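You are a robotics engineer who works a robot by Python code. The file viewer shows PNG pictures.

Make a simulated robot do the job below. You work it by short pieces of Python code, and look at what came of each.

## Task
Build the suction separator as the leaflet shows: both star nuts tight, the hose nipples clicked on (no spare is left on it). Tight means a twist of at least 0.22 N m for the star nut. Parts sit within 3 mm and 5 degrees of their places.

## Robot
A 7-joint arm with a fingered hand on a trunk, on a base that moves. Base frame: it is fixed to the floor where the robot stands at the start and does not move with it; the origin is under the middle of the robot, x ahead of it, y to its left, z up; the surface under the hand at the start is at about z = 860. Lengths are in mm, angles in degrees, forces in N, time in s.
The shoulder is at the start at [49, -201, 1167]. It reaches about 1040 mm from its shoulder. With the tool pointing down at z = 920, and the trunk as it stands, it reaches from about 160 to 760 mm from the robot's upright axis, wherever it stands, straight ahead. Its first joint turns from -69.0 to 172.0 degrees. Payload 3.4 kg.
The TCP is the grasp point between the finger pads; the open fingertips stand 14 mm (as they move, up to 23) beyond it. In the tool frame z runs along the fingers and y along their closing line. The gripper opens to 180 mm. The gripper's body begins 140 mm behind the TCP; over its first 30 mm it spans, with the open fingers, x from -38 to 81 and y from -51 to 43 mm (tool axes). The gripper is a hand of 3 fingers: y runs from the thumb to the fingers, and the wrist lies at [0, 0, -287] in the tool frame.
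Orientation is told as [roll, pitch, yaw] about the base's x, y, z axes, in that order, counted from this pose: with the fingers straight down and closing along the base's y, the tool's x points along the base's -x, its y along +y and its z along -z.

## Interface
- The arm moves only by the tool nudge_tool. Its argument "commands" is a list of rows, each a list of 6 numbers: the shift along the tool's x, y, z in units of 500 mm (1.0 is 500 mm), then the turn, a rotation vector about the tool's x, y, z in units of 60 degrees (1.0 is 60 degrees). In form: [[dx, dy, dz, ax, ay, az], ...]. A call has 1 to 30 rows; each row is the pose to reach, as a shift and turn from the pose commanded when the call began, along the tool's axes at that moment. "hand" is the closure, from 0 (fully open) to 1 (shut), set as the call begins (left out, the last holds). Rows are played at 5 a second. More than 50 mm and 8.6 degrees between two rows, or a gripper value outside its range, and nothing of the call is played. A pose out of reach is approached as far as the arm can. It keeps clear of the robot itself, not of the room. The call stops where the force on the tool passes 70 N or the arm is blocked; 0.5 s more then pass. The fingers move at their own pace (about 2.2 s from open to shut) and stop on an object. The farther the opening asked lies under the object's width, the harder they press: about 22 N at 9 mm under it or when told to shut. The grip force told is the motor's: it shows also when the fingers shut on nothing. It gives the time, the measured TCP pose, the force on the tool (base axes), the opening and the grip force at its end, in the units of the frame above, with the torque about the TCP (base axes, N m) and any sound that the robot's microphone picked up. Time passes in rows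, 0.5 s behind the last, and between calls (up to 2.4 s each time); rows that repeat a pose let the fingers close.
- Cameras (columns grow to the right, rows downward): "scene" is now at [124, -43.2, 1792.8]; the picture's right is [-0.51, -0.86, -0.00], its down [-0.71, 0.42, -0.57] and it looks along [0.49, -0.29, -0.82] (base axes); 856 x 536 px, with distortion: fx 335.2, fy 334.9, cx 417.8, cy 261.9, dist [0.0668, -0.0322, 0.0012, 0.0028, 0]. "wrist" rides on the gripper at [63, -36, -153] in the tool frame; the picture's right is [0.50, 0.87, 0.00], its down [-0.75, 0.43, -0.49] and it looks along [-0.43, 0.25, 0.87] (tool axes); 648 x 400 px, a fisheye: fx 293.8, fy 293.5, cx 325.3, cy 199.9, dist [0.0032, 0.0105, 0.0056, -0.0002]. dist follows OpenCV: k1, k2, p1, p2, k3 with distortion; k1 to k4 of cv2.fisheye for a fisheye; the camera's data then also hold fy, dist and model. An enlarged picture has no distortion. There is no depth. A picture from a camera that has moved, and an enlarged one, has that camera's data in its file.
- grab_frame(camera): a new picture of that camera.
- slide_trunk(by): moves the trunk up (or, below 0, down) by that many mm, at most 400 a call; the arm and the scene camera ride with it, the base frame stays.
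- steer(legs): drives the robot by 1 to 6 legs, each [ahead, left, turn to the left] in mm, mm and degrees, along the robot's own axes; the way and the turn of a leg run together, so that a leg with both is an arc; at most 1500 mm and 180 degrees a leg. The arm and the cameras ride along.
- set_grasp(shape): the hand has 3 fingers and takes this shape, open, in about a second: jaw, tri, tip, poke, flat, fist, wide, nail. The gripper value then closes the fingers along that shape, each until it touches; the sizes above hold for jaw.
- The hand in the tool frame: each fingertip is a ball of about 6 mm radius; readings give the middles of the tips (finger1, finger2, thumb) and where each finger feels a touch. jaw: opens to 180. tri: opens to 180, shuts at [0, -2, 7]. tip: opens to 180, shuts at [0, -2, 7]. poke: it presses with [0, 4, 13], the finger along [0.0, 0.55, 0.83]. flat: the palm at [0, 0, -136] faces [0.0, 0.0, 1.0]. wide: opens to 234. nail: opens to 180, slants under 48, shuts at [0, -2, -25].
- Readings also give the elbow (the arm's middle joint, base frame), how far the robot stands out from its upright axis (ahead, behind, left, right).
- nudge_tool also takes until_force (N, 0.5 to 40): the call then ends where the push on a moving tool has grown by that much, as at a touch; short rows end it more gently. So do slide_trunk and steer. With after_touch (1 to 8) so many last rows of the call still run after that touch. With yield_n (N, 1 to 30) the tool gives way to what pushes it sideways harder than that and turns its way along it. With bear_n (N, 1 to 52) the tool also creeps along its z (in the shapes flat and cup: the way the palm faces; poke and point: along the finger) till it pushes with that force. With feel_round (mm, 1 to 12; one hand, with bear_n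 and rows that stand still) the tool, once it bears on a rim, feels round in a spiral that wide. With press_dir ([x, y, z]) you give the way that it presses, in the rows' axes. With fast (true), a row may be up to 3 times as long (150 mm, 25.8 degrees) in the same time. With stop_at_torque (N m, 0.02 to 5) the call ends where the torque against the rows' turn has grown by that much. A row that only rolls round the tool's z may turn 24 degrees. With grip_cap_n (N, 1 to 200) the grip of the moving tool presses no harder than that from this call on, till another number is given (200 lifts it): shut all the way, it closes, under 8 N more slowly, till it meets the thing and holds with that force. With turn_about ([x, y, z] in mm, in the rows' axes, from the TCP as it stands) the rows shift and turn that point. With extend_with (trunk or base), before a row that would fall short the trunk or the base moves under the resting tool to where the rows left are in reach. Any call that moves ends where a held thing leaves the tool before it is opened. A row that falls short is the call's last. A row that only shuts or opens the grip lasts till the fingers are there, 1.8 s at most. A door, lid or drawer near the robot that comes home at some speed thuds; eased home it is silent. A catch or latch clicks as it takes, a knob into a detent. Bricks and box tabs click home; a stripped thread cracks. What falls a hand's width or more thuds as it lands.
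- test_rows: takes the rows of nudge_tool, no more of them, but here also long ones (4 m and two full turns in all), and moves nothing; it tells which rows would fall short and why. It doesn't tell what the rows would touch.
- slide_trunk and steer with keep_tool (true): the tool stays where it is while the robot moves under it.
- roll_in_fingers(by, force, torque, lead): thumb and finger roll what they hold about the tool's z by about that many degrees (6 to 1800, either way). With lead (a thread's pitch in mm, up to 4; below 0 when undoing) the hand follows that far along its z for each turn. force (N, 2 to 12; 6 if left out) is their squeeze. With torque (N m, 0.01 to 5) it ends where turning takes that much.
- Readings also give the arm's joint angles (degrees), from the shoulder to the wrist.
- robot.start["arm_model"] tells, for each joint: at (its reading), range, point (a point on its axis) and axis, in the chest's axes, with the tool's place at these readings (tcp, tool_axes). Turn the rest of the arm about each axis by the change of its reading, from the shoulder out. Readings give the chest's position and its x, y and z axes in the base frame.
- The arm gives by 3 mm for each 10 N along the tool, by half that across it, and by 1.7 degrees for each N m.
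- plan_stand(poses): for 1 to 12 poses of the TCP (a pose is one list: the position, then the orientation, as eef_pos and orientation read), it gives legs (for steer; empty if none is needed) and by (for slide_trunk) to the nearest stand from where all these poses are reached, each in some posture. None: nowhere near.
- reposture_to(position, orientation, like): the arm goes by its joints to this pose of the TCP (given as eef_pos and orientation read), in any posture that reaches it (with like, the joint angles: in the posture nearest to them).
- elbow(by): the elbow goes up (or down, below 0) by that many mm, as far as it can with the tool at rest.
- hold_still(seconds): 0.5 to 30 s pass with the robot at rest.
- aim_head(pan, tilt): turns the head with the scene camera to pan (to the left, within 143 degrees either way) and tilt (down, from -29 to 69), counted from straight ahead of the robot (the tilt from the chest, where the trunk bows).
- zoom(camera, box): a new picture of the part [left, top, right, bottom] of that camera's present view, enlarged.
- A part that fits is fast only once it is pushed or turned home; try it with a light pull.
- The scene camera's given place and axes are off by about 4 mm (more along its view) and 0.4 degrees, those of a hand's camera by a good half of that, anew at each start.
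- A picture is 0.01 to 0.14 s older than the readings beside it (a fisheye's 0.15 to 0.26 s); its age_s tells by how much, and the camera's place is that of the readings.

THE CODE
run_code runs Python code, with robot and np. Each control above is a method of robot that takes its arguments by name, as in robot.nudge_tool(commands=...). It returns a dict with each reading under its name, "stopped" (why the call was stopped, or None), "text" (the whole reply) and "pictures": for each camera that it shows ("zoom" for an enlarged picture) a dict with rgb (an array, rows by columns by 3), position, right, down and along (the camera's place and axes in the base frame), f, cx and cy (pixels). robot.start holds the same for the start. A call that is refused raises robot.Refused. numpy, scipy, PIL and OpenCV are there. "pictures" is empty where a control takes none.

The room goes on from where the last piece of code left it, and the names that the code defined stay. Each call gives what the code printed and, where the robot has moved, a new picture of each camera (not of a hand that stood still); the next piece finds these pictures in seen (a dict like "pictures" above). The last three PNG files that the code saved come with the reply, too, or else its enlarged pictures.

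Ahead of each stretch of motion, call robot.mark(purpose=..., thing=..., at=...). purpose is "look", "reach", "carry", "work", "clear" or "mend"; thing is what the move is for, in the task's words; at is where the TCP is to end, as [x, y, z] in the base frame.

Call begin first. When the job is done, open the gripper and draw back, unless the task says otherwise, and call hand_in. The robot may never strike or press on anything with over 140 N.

Request:
begin()

```text
The code runs in /workdir/runs/start0.
t: 0.0
eef_pos: [513.3, -89.3, 1118.9]
orientation: [0.0, 0.2, 0.0]
contact_force: [0.0, 0.3, 0.0]
torque: [-0.02, -0.02, 0.01]
finger_gap: 179.6
grip_force: 0.0
shape: jaw
fingertips: [[82.7, 47.5, 7.1], [-82.4, 48.5, 7.2], [-0.1, -95.9, 6.8]]
joint angles: [106.9, 33.3, -65.2, 109.8, 111.0, -115.2, -6.7]
elbow: [376.2, -388.4, 1244.9]
trunk travel left (down, up): [-275.0, 267.0]
robot x, y, heading: [-1.1, 1.8, 0.0]
stands out: [606.0, 255.0, 238.0, 471.0]
chest position: [33.1, -4.0, 1169.2]
chest axes: [[0.9951, 0.0003, -0.0993], [0.0, 1.0, 0.0035], [0.0993, -0.0035, 0.995]]
head pan, tilt: [-30.5, 55.0]
at 0 s; pictures: scene, wrist
```

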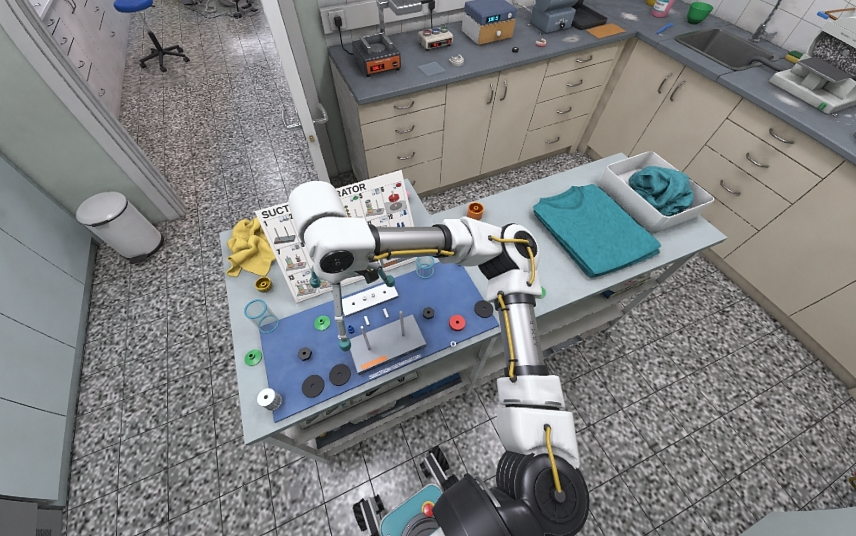

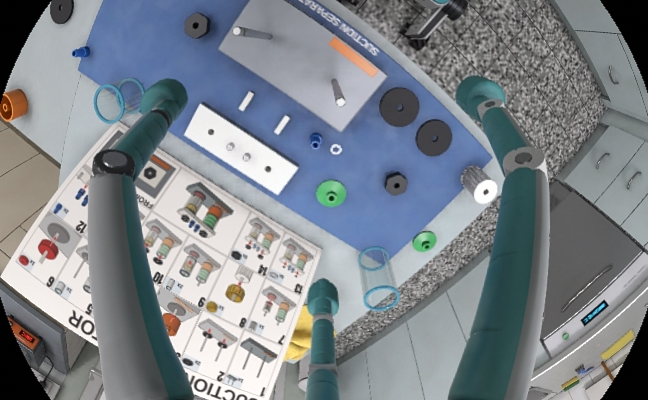

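```python
print(robot.start.keys())
print(robot.start['arm_model'])
for k,v in robot.start['pictures'].items():
    print(k,{a:b for a,b in v.items() if a!='rgb'})
from PIL import Image
def save(p,name): Image.fromarray(p['rgb'] if isinstance(p,dict) else p).save(name)
r=robot.zoom(camera='wrist',box=[0,130,330,400]); print(r['text']); save(r['pictures']['zoom'],'a.png'); print(r['pictures']['zoom']['rgb'].shape)
r=robot.zoom(camera='scene',box=[220,160,560,440]); save(r['pictures']['zoom'],'b.png'); print(r['pictures']['zoom']['rgb'].shape)
```

```text
dict_keys(['stopped', 'text', 't', 'eef_pos', 'orientation', 'contact_force', 'torque', 'finger_gap', 'grip_force', 'shape', 'fingertips', 'joint angles', 'elbow', 'trunk travel left (down, up)', 'robot x, y, heading', 'stands out', 'chest position', 'chest axes', 'head pan, tilt', 'pictures', 'arm_model'])
{'at': [106.9, 33.32, -65.22, 109.8, 111.05, -115.18, -6.66], 'range': [[-66.0, 170.0], [-23.0, 147.0], [-147.0, 147.0], [2.0, 144.0], [-164.0, 164.0], [-115.0, 115.0], [-172.0, 172.0]], 'point': [[15.7, -122.0, 0.7], [15.7, -196.9, 1.0], [107.9, -260.2, 29.6], [334.3, -383.6, 113.8], [369.4, -289.5, 175.9], [450.0, -79.5, 286.2], [455.6, -79.8, 231.5]], 'axis': [[-0.0003, -1.0, 0.0035], [0.2941, -0.0034, -0.9558], [0.7985, -0.5487, 0.2477], [-0.4872, -0.3473, 0.8013], [0.0622, 0.9014, 0.4285], [0.9879, -0.1167, 0.1019], [0.1019, -0.0062, -0.9948]], 'slides': [False, False, False, False, False, False, False], 'tcp': [479.2, -81.3, 0.5], 'tool_axes': [[-0.9948, 0.0007, -0.1019], [0.0013, 1.0, -0.0061], [0.1019, -0.0062, -0.9948]]}
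scene {'position': array([ 124. ,  -43.2, 1792.8]), 'right': array([-0.5081, -0.8613, -0.0012]), 'down': array([-0.7079,  0.4185, -0.569 ]), 'along': array([ 0.4906, -0.2883, -0.8223]), 'f': 335.2, 'cx': 417.8, 'cy': 261.9, 'fy': 334.9, 'dist': array([ 0.0668, -0.0322,  0.0012,  0.0028,  0.    ]), 'model': 'radial', 'age_s': 0.047}
wrist {'position': array([ 452.2, -127. , 1270.2]), 'right': array([-0.4993,  0.8665,  0.0017]), 'down': array([0.7546, 0.4339, 0.4923]), 'along': array([ 0.4257,  0.247 , -0.8705]), 'f': 293.8, 'cx': 325.3, 'cy': 199.9, 'fy': 293.5, 'dist': array([ 0.0032,  0.0105,  0.0056, -0.0002]), 'model': 'fisheye', 'age_s': 0.19}
0.86 times; it has an f, cx and cy of its own
(648, 648, 3)
(537, 856, 3)
at 0 s; pictures: a.png, b.png
```

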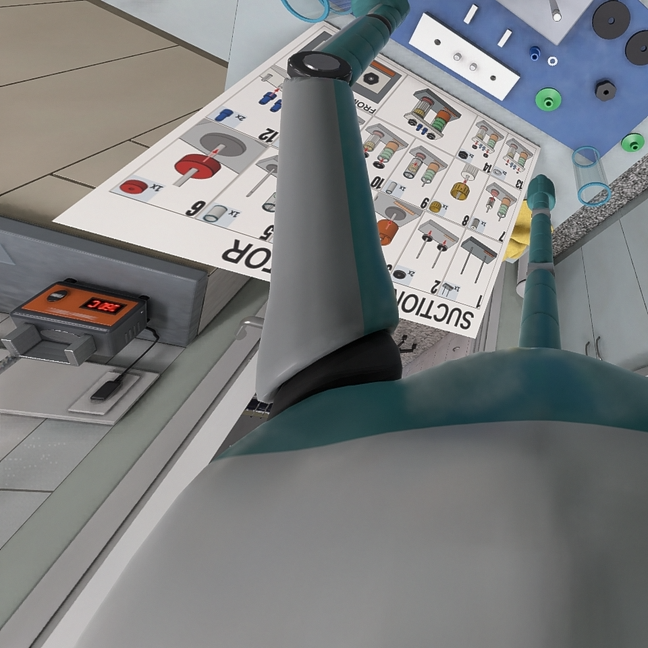

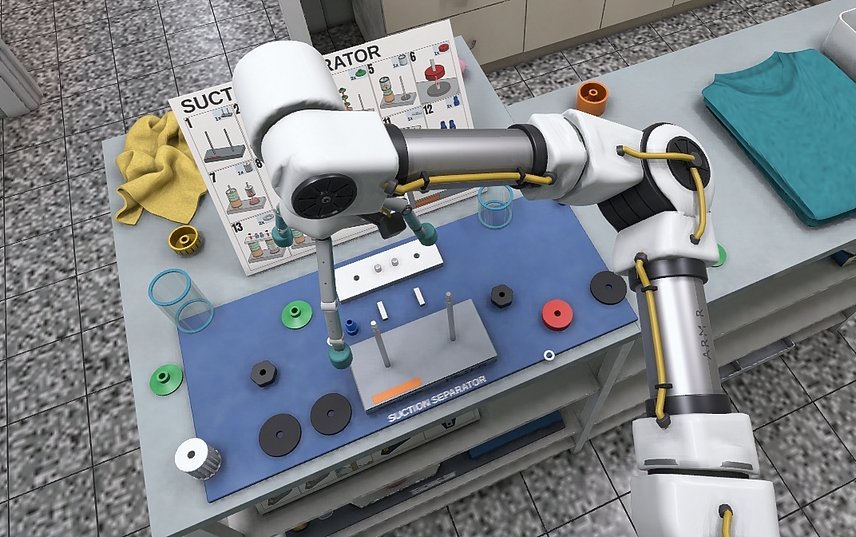

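```python
def Z(cam,box,name=None,rot=0,sc=None):
    r=robot.zoom(camera=cam,box=[int(b) for b in box]); p=r['pictures']['zoom']
    im=Image.fromarray(p['rgb'])
    if rot: im=im.rotate(rot,resample=Image.BICUBIC,expand=True)
    if sc: im=im.resize((int(im.width*sc),int(im.height*sc)),Image.LANCZOS)
    if name: im.save(name)
    return p
p=Z('wrist',[180,270,320,400],'a.png',180,1.5)
p=Z('wrist',[150,160,330,300],'b.png',180,1.5)
p=Z('wrist',[0,130,170,330],'c.png',180,1.5)
```

```text
at 0 s; pictures: a.png, b.png, c.png
```

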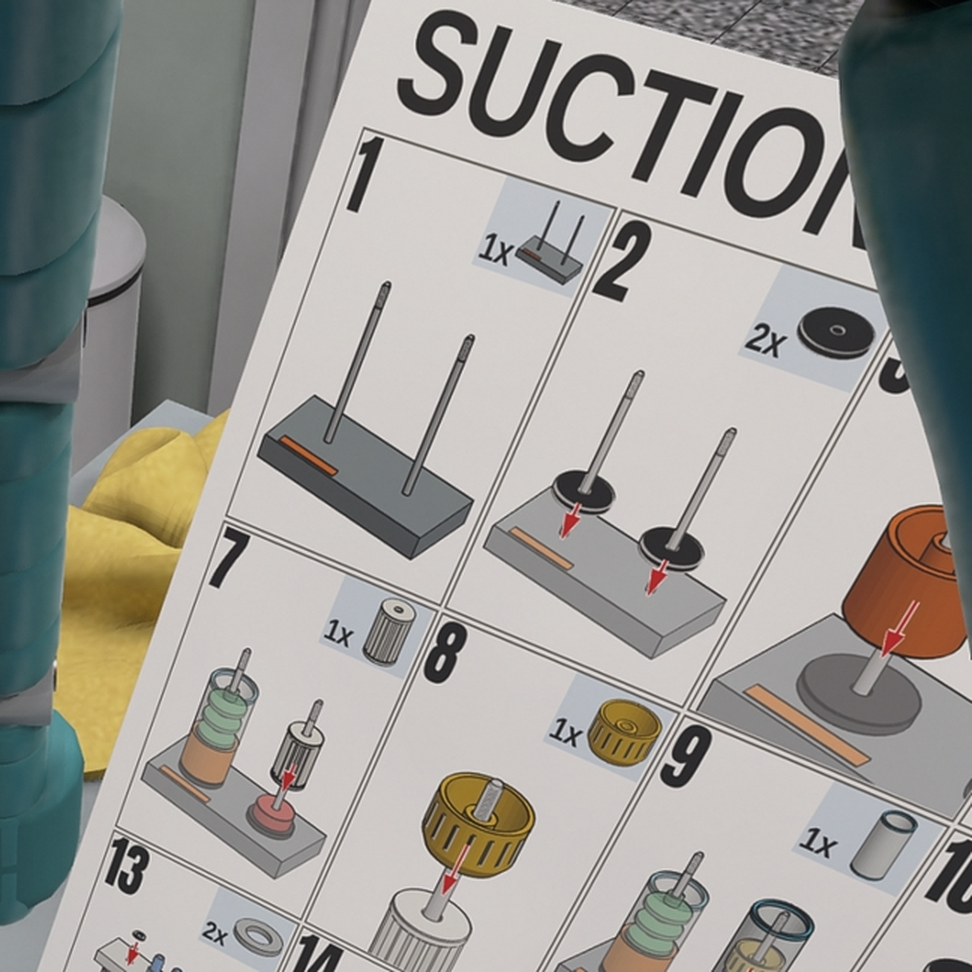

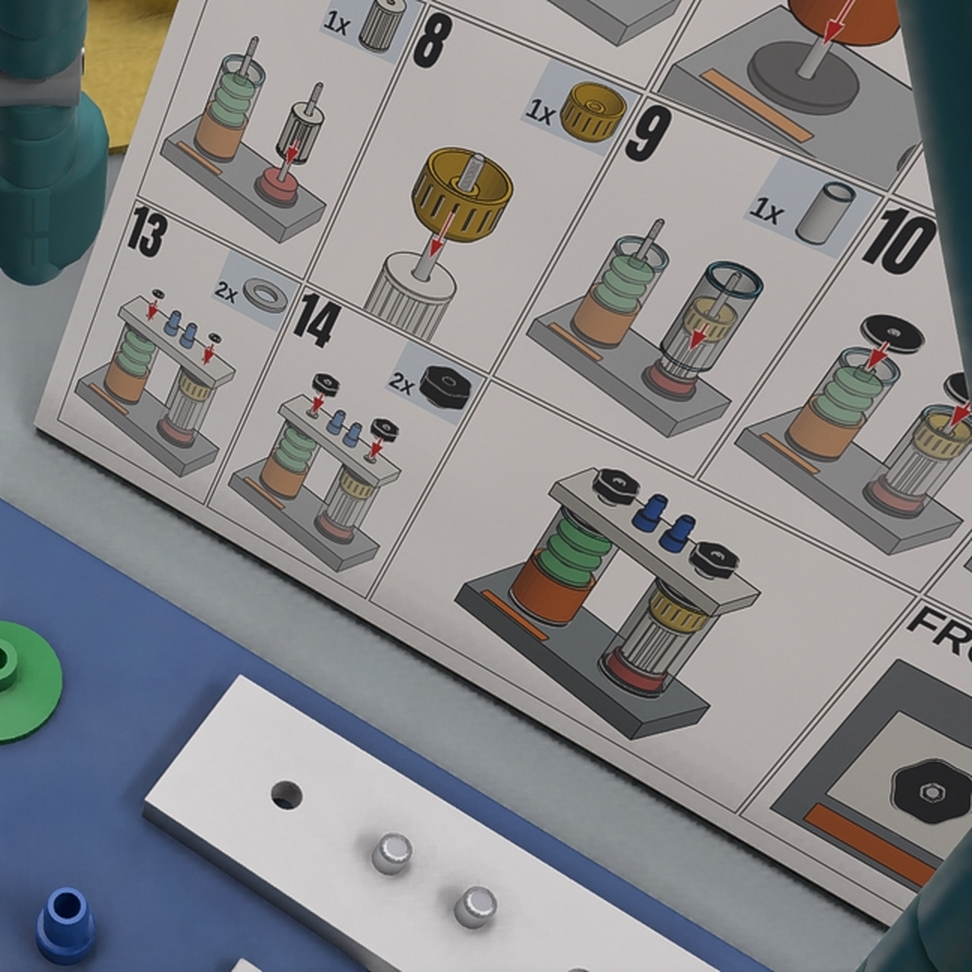

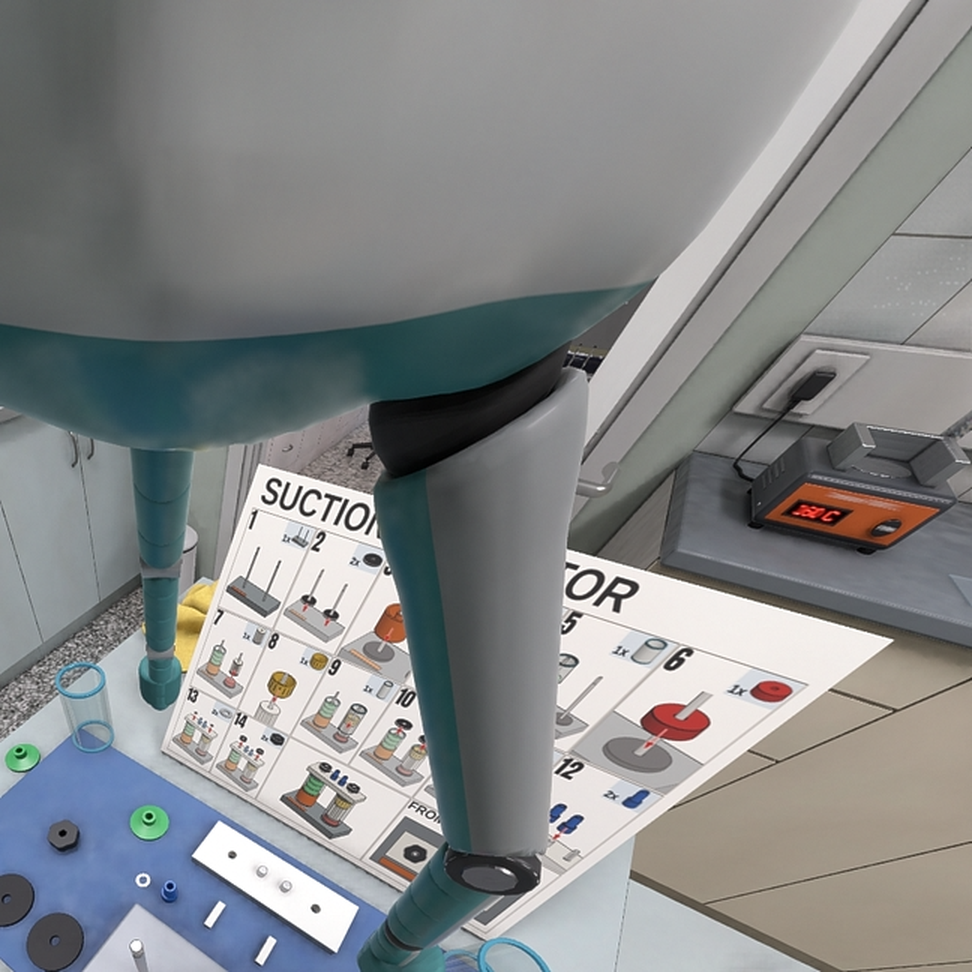

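```python
p=Z('scene',[335,165,420,230],'a.png',0,1.3)
p=Z('wrist',[15,200,105,290],'b.png',180,1.5)
p=Z('wrist',[35,140,115,230],'c.png',180,1.5)
```

```text
at 0 s; pictures: a.png, b.png, c.png
```

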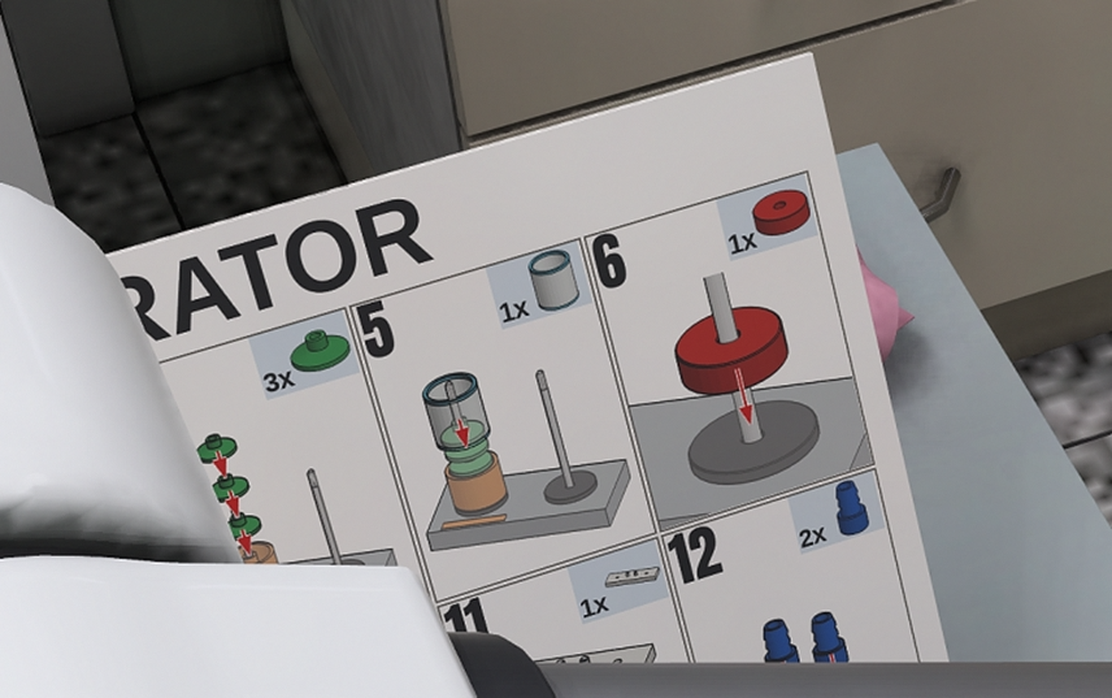

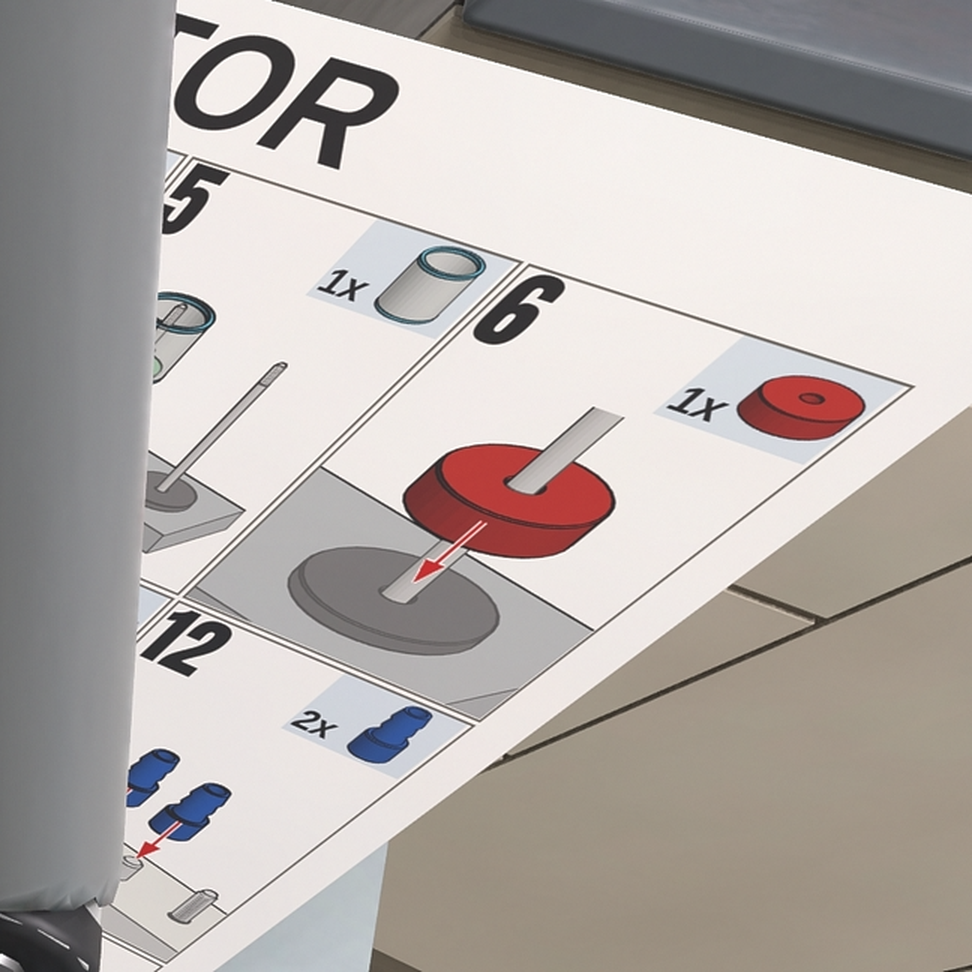

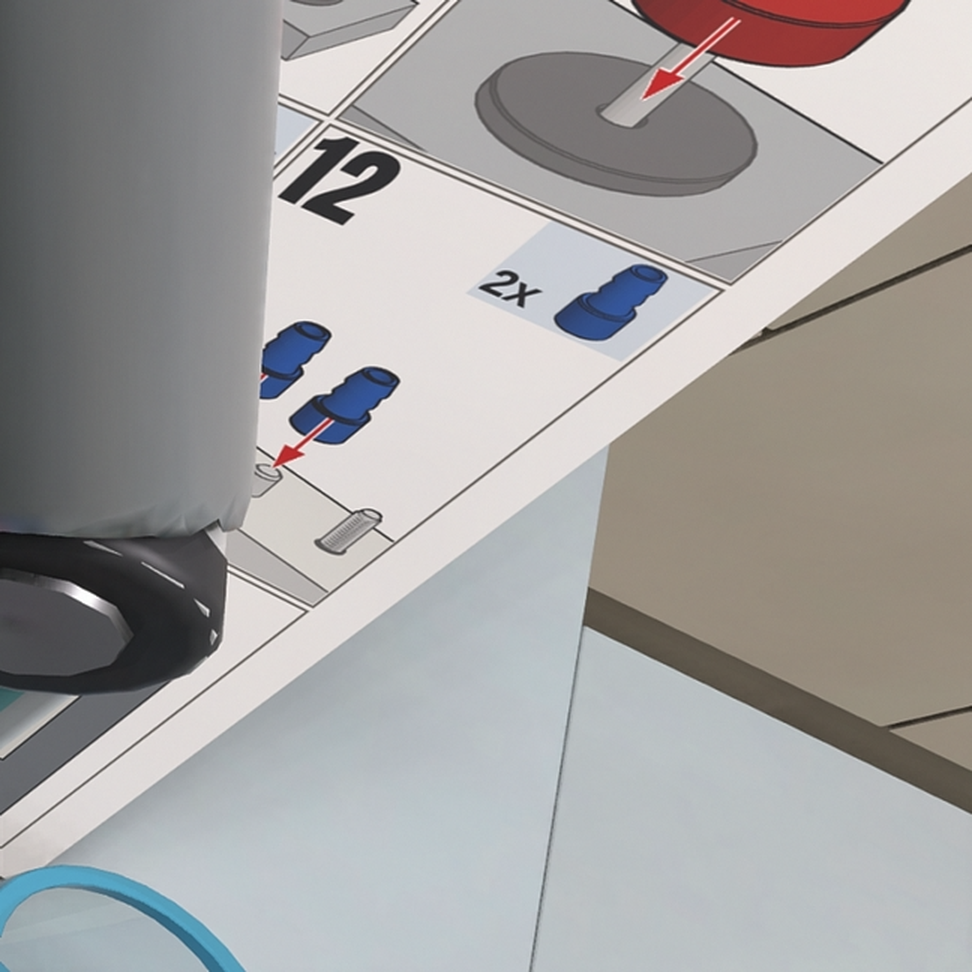

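```python
p=Z('scene',[230,260,370,430],'a.png',0,1.3)
p=Z('scene',[330,250,470,390],'b.png',0,1.3)
p=Z('scene',[410,190,570,360],'c.png',0,1.3)
```

```text
at 0 s; pictures: a.png, b.png, c.png
```

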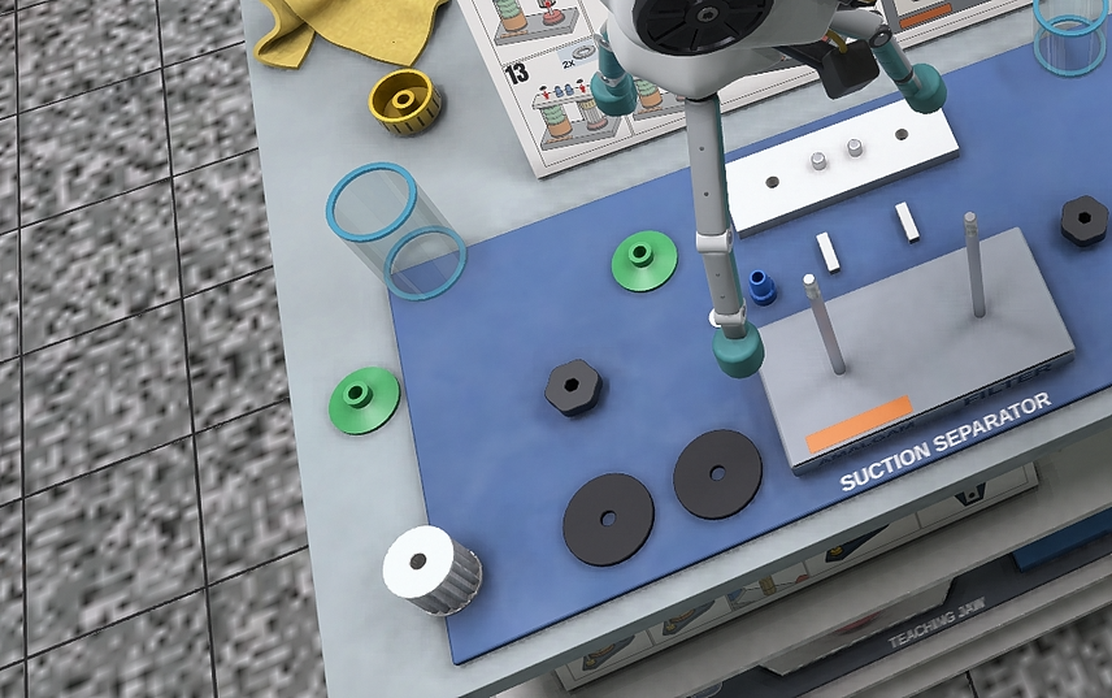

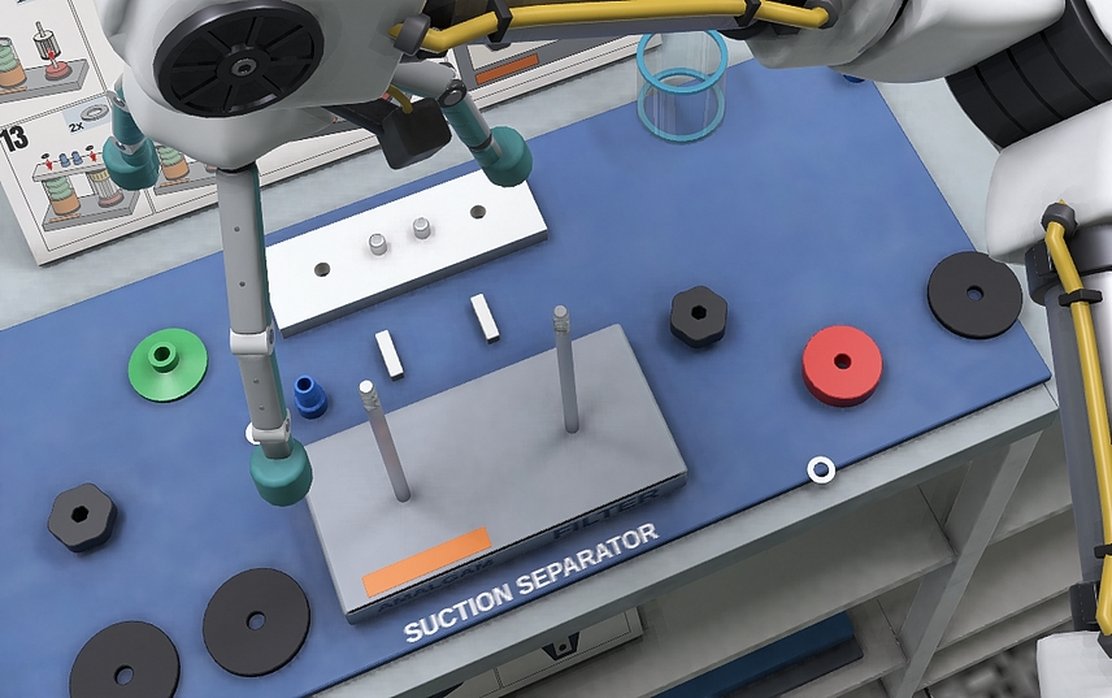

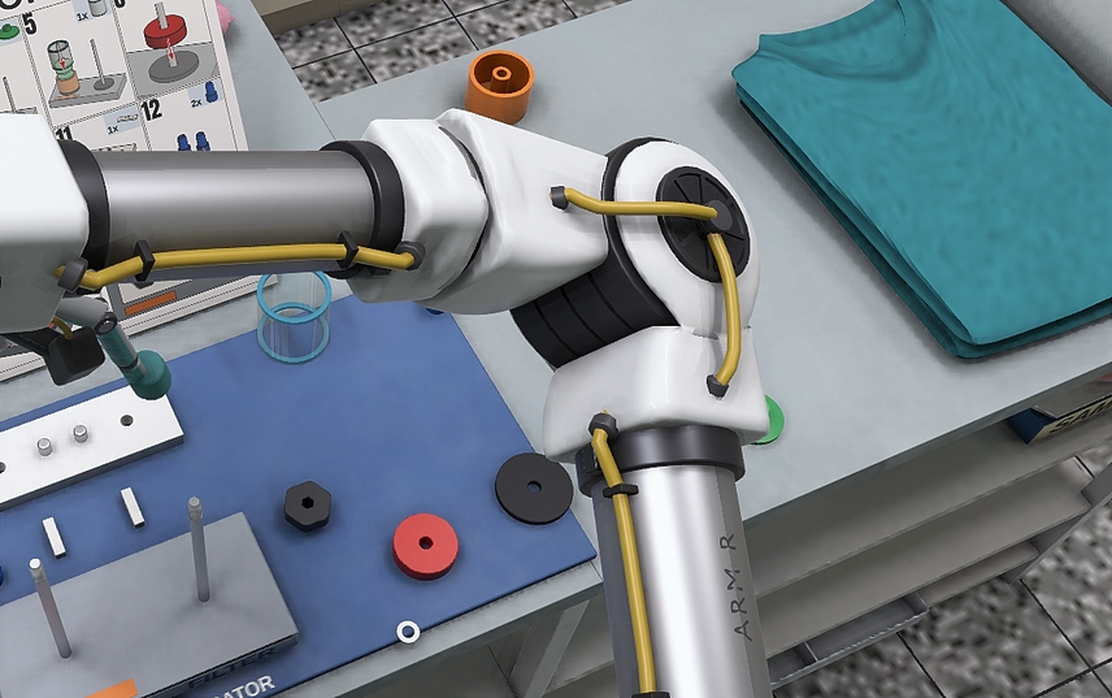

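```python
import cv2
from scipy.spatial.transform import Rotation as Rot
np.set_printoptions(precision=2,suppress=True,linewidth=150)
def ray(p,u,v):
    m=p.get('model',None)
    K=np.array([[p['f'],0,p['cx']],[0,p.get('fy',p['f']),p['cy']],[0,0,1.]])
    pt=np.array([[[u,v]]],float)
    if m=='fisheye':
        x,y=cv2.fisheye.undistortPoints(pt,K,np.array(p['dist']))[0,0]
    elif m=='radial':
        x,y=cv2.undistortPoints(pt,K,np.array(p['dist']))[0,0]
    else:
        x,y=(u-p['cx'])/p['f'],(v-p['cy'])/p.get('fy',p['f'])
    d=x*p['right']+y*p['down']+p['along']
    return d/np.linalg.norm(d)
def onz(p,u,v,z):
    d=ray(p,u,v); o=p['position']; return o+d*(z-o[2])/d[2]
def proj(p,X):
    X=np.atleast_2d(np.array(X,float))-p['position']
    c=np.stack([X@p['right'],X@p['down'],X@p['along']],1)
    K=np.array([[p['f'],0,p['cx']],[0,p.get('fy',p['f']),p['cy']],[0,0,1.]])
    m=p.get('model',None)
    if m=='fisheye':
        r=np.hypot(c[:,0],c[:,1]); th=np.arctan2(r,c[:,2]); k=p['dist']
        td=th*(1+k[0]*th**2+k[1]*th**4+k[2]*th**6+k[3]*th**8); s=td/np.maximum(r,1e-9)
        o=np.stack([K[0,0]*c[:,0]*s+K[0,2],K[1,1]*c[:,1]*s+K[1,2]],1)
    elif m=='radial':
        o=cv2.projectPoints(c,np.zeros(3),np.zeros(3),K,np.array(p['dist']))[0][:,0]
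    else:
        o=np.stack([K[0,0]*c[:,0]/c[:,2]+K[0,2],K[1,1]*c[:,1]/c[:,2]+K[1,2]],1)
    return o
def tri(obs):
    A=np.zeros((3,3));b=np.zeros(3)
    for p,u,v in obs:
        d=ray(p,u,v);M=np.eye(3)-np.outer(d,d);A+=M;b+=M@p['position']
    X=np.linalg.solve(A,b)
    res=[np.linalg.norm(np.cross(X-p['position'],ray(p,u,v))) for p,u,v in obs]
    return X,np.array(res)
S0=robot.start['pictures']['scene'];W0=robot.start['pictures']['wrist']
for n,uv in dict(g1=(313,385),g2=(340,374),g3=(484,309),red=(457,323),nutR=(428,313),nutL=(305,354),cone1=(322,323),cone2=(253,357),cone3=(541,292),filt=(272,402),yel=(264,286),org=(476,214),tubeT=(268,323),tubeS=(425,271),wash=(453,344),plate=(368,299),nip=(351,330)).items():
    print(n,onz(S0,*uv,862))
for n,uv in dict(g=(62,8),nip2=(84,52),org=(14,105),g2=(399,106),g1=(434,137),wash=(336,149),nutR=(197,25)).items():
    print(n,onz(W0,*uv,862))
wa=Z('wrist',[170,0,420,200],'a.png',0,1.5)
wb=Z('wrist',[290,70,510,320],'b.png',0,1.5)
wc=Z('wrist',[20,0,150,130],'c.png',0,1.5)
print({a:b for a,b in wa.items() if a!='rgb'})
```

```text
g1 [477.95  74.43 862.  ]
g2 [467.62   1.74 862.  ]
g3 [ 425.15 -454.74  862.  ]
red [ 428.55 -357.37  862.  ]
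nutR [ 500.27 -299.91  862.  ]
nutL [569.59  64.44 862.  ]
cone1 [633.96 -10.5  862.  ]
cone2 [635.95 190.5  862.  ]
cone3 [ 383.29 -644.35  862.  ]
filt [492.31 179.32 862.  ]
yel [848.87 100.46 862.  ]
org [ 756.36 -666.9   862.  ]
tubeT [716.09 126.14 862.  ]
tubeS [ 635.59 -371.43  862.  ]
wash [ 380.8  -310.59  862.  ]
plate [ 636.98 -163.31  862.  ]
nip [569.23 -75.54 862.  ]
g [ 552.5  -571.85  862.  ]
nip2 [ 607.58 -491.62  862.  ]
org [ 776.18 -676.63  862.  ]
g2 [467.07   2.98 862.  ]
g1 [475.84  76.36 862.  ]
wash [569.57 -40.45 862.  ]
nutR [ 499.48 -303.47  862.  ]
{'position': array([ 452.2, -127. , 1270.2]), 'right': array([-0.5 ,  0.87,  0.  ]), 'down': array([0.75, 0.43, 0.49]), 'along': array([ 0.43,  0.25, -0.87]), 'f': 588.9, 'cx': 413.7, 'cy': 590.3, 'age_s': 0.19}
at 0 s; pictures: a.png, b.png, c.png
```

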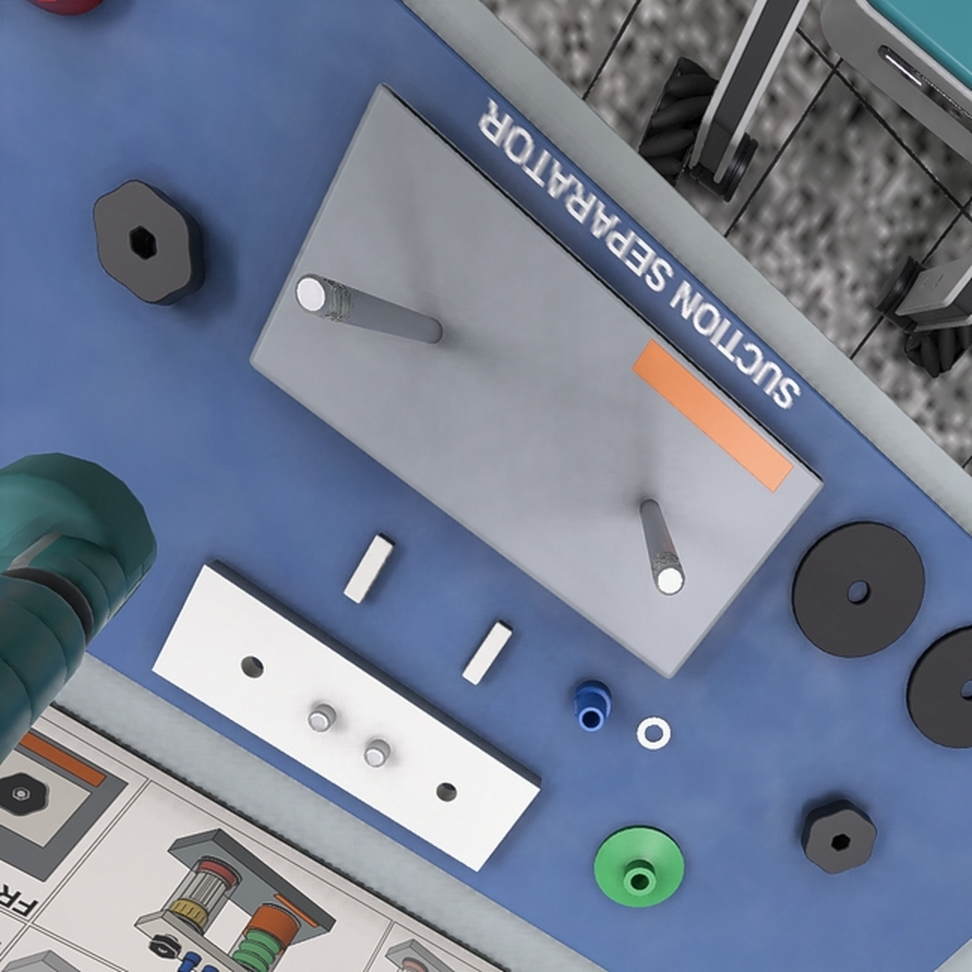

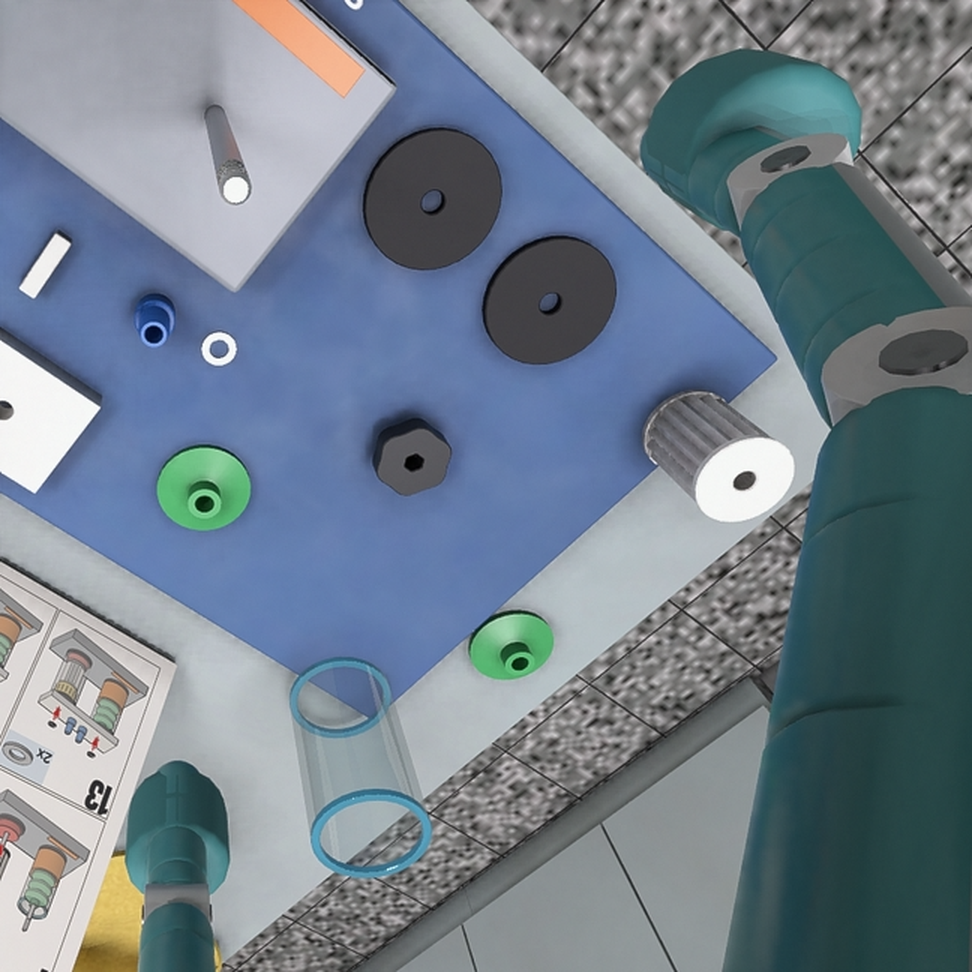

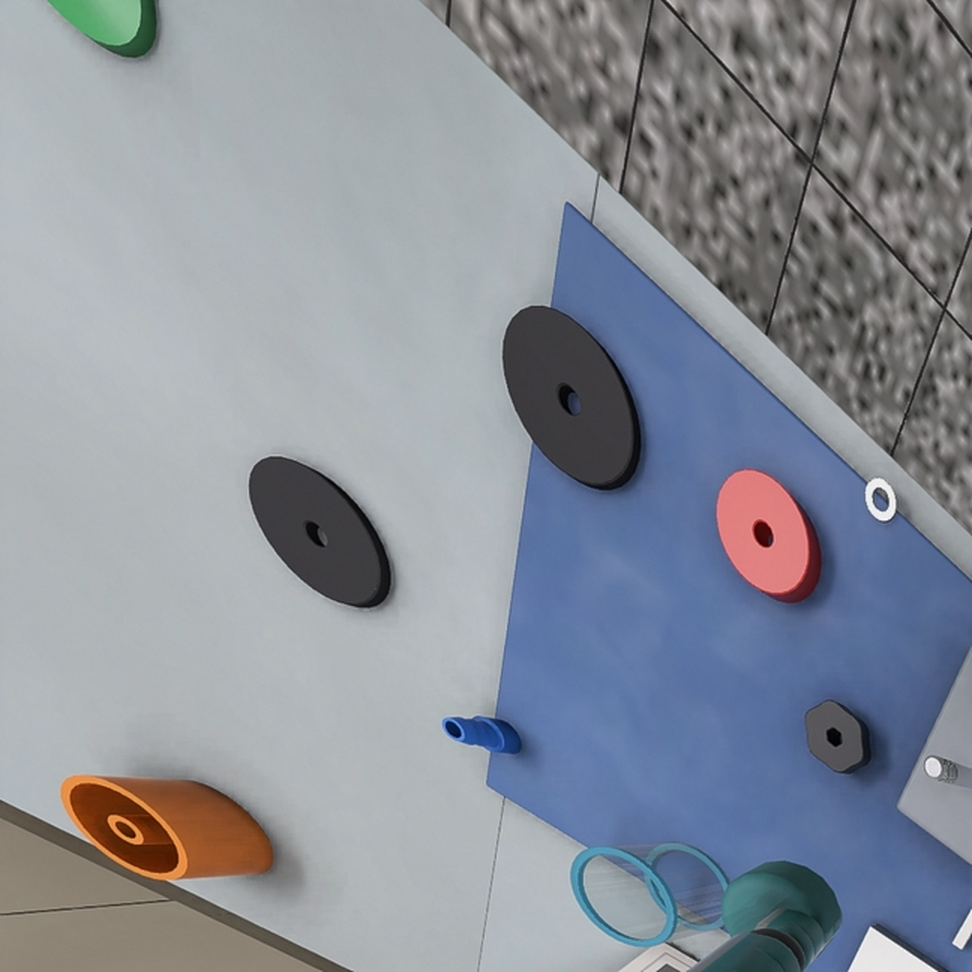

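```python
sa=Z('scene',[355,300,415,370],'a.png')
wa=Z('wrist',[225,15,285,60],'b.png')
wb=Z('wrist',[310,65,370,125],'c.png')
print(sa['f'],wa['f'],wb['f'])
```

```text
2590.8 2417.3 2417.3
at 0 s; pictures: a.png, b.png, c.png
```

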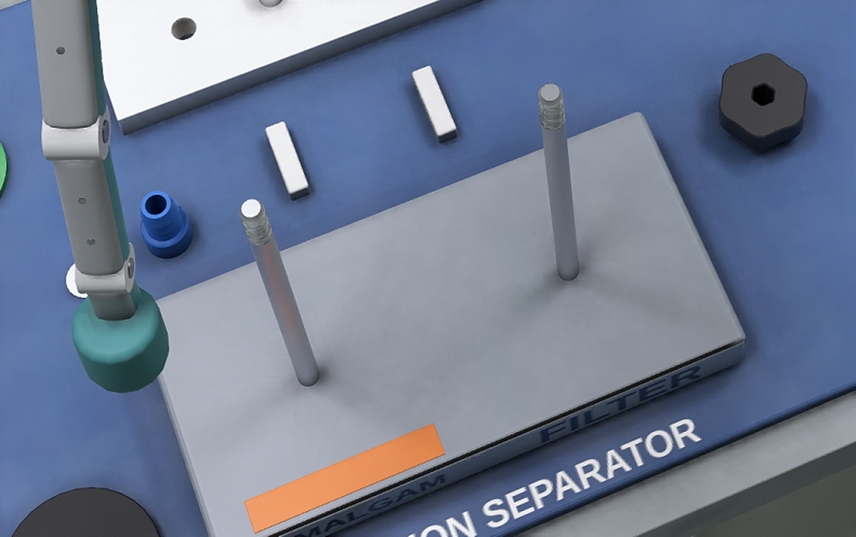

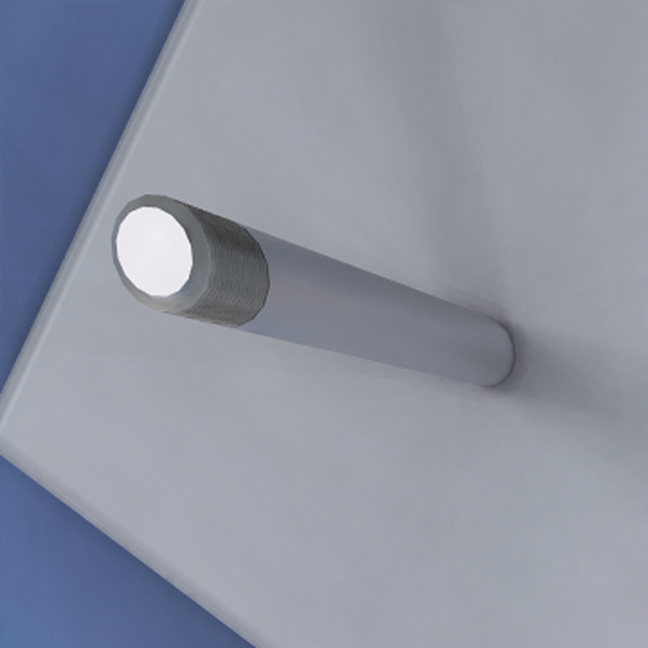

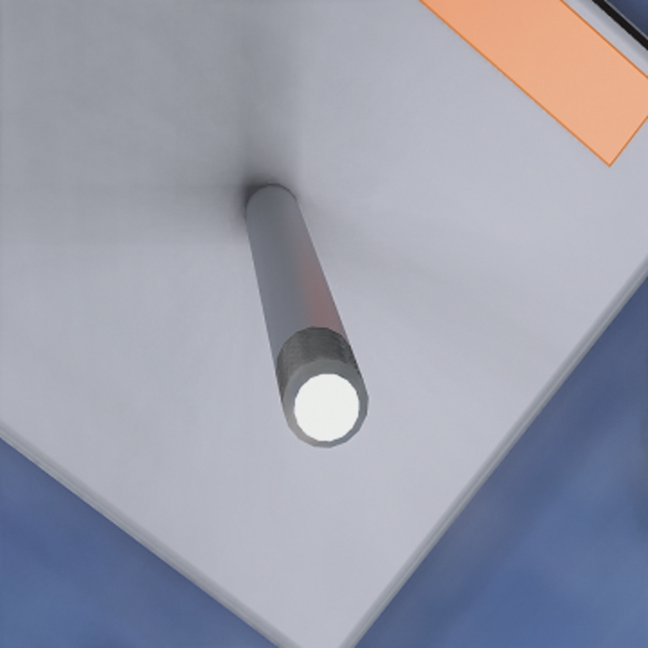

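```python
print('rodR top',tri([(sa,549.5,92.5),(wa,154,251)]))
print('rodL top',tri([(sa,251,208.5),(wb,327,407)]))
print('rodR base',tri([(sa,568,271),(wa,487,352)]))
print('rodL base',tri([(sa,308.5,376),(wb,271,208)]))
print('label corner',tri([(sa,245,502),(wb,610,166)]))
OBS0=dict(rodR=[(sa,549.5,92.5),(wa,154,251)],rodL=[(sa,251,208.5),(wb,327,407)])
p=Z('wrist',[178,180,232,234],'a.png',150,1.5)
p=Z('wrist',[222,255,262,310],'b.png',150,1.5)
p=Z('wrist',[160,280,205,340],'c.png',150,1.5)
```

```text
rodR top (array([ 471.6 , -197.58, 1025.56]), array([0.24, 0.24]))
rodL top (array([ 483.15,  -94.6 , 1029.59]), array([1.46, 1.46]))
rodR base (array([ 471.74, -197.7 ,  874.73]), array([0.29, 0.29]))
rodL base (array([483.14, -95.43, 879.43]), array([0.94, 0.94]))
label corner (array([452.77, -55.55, 881.25]), array([1.44, 1.44]))
at 0 s; pictures: a.png, b.png, c.png
```

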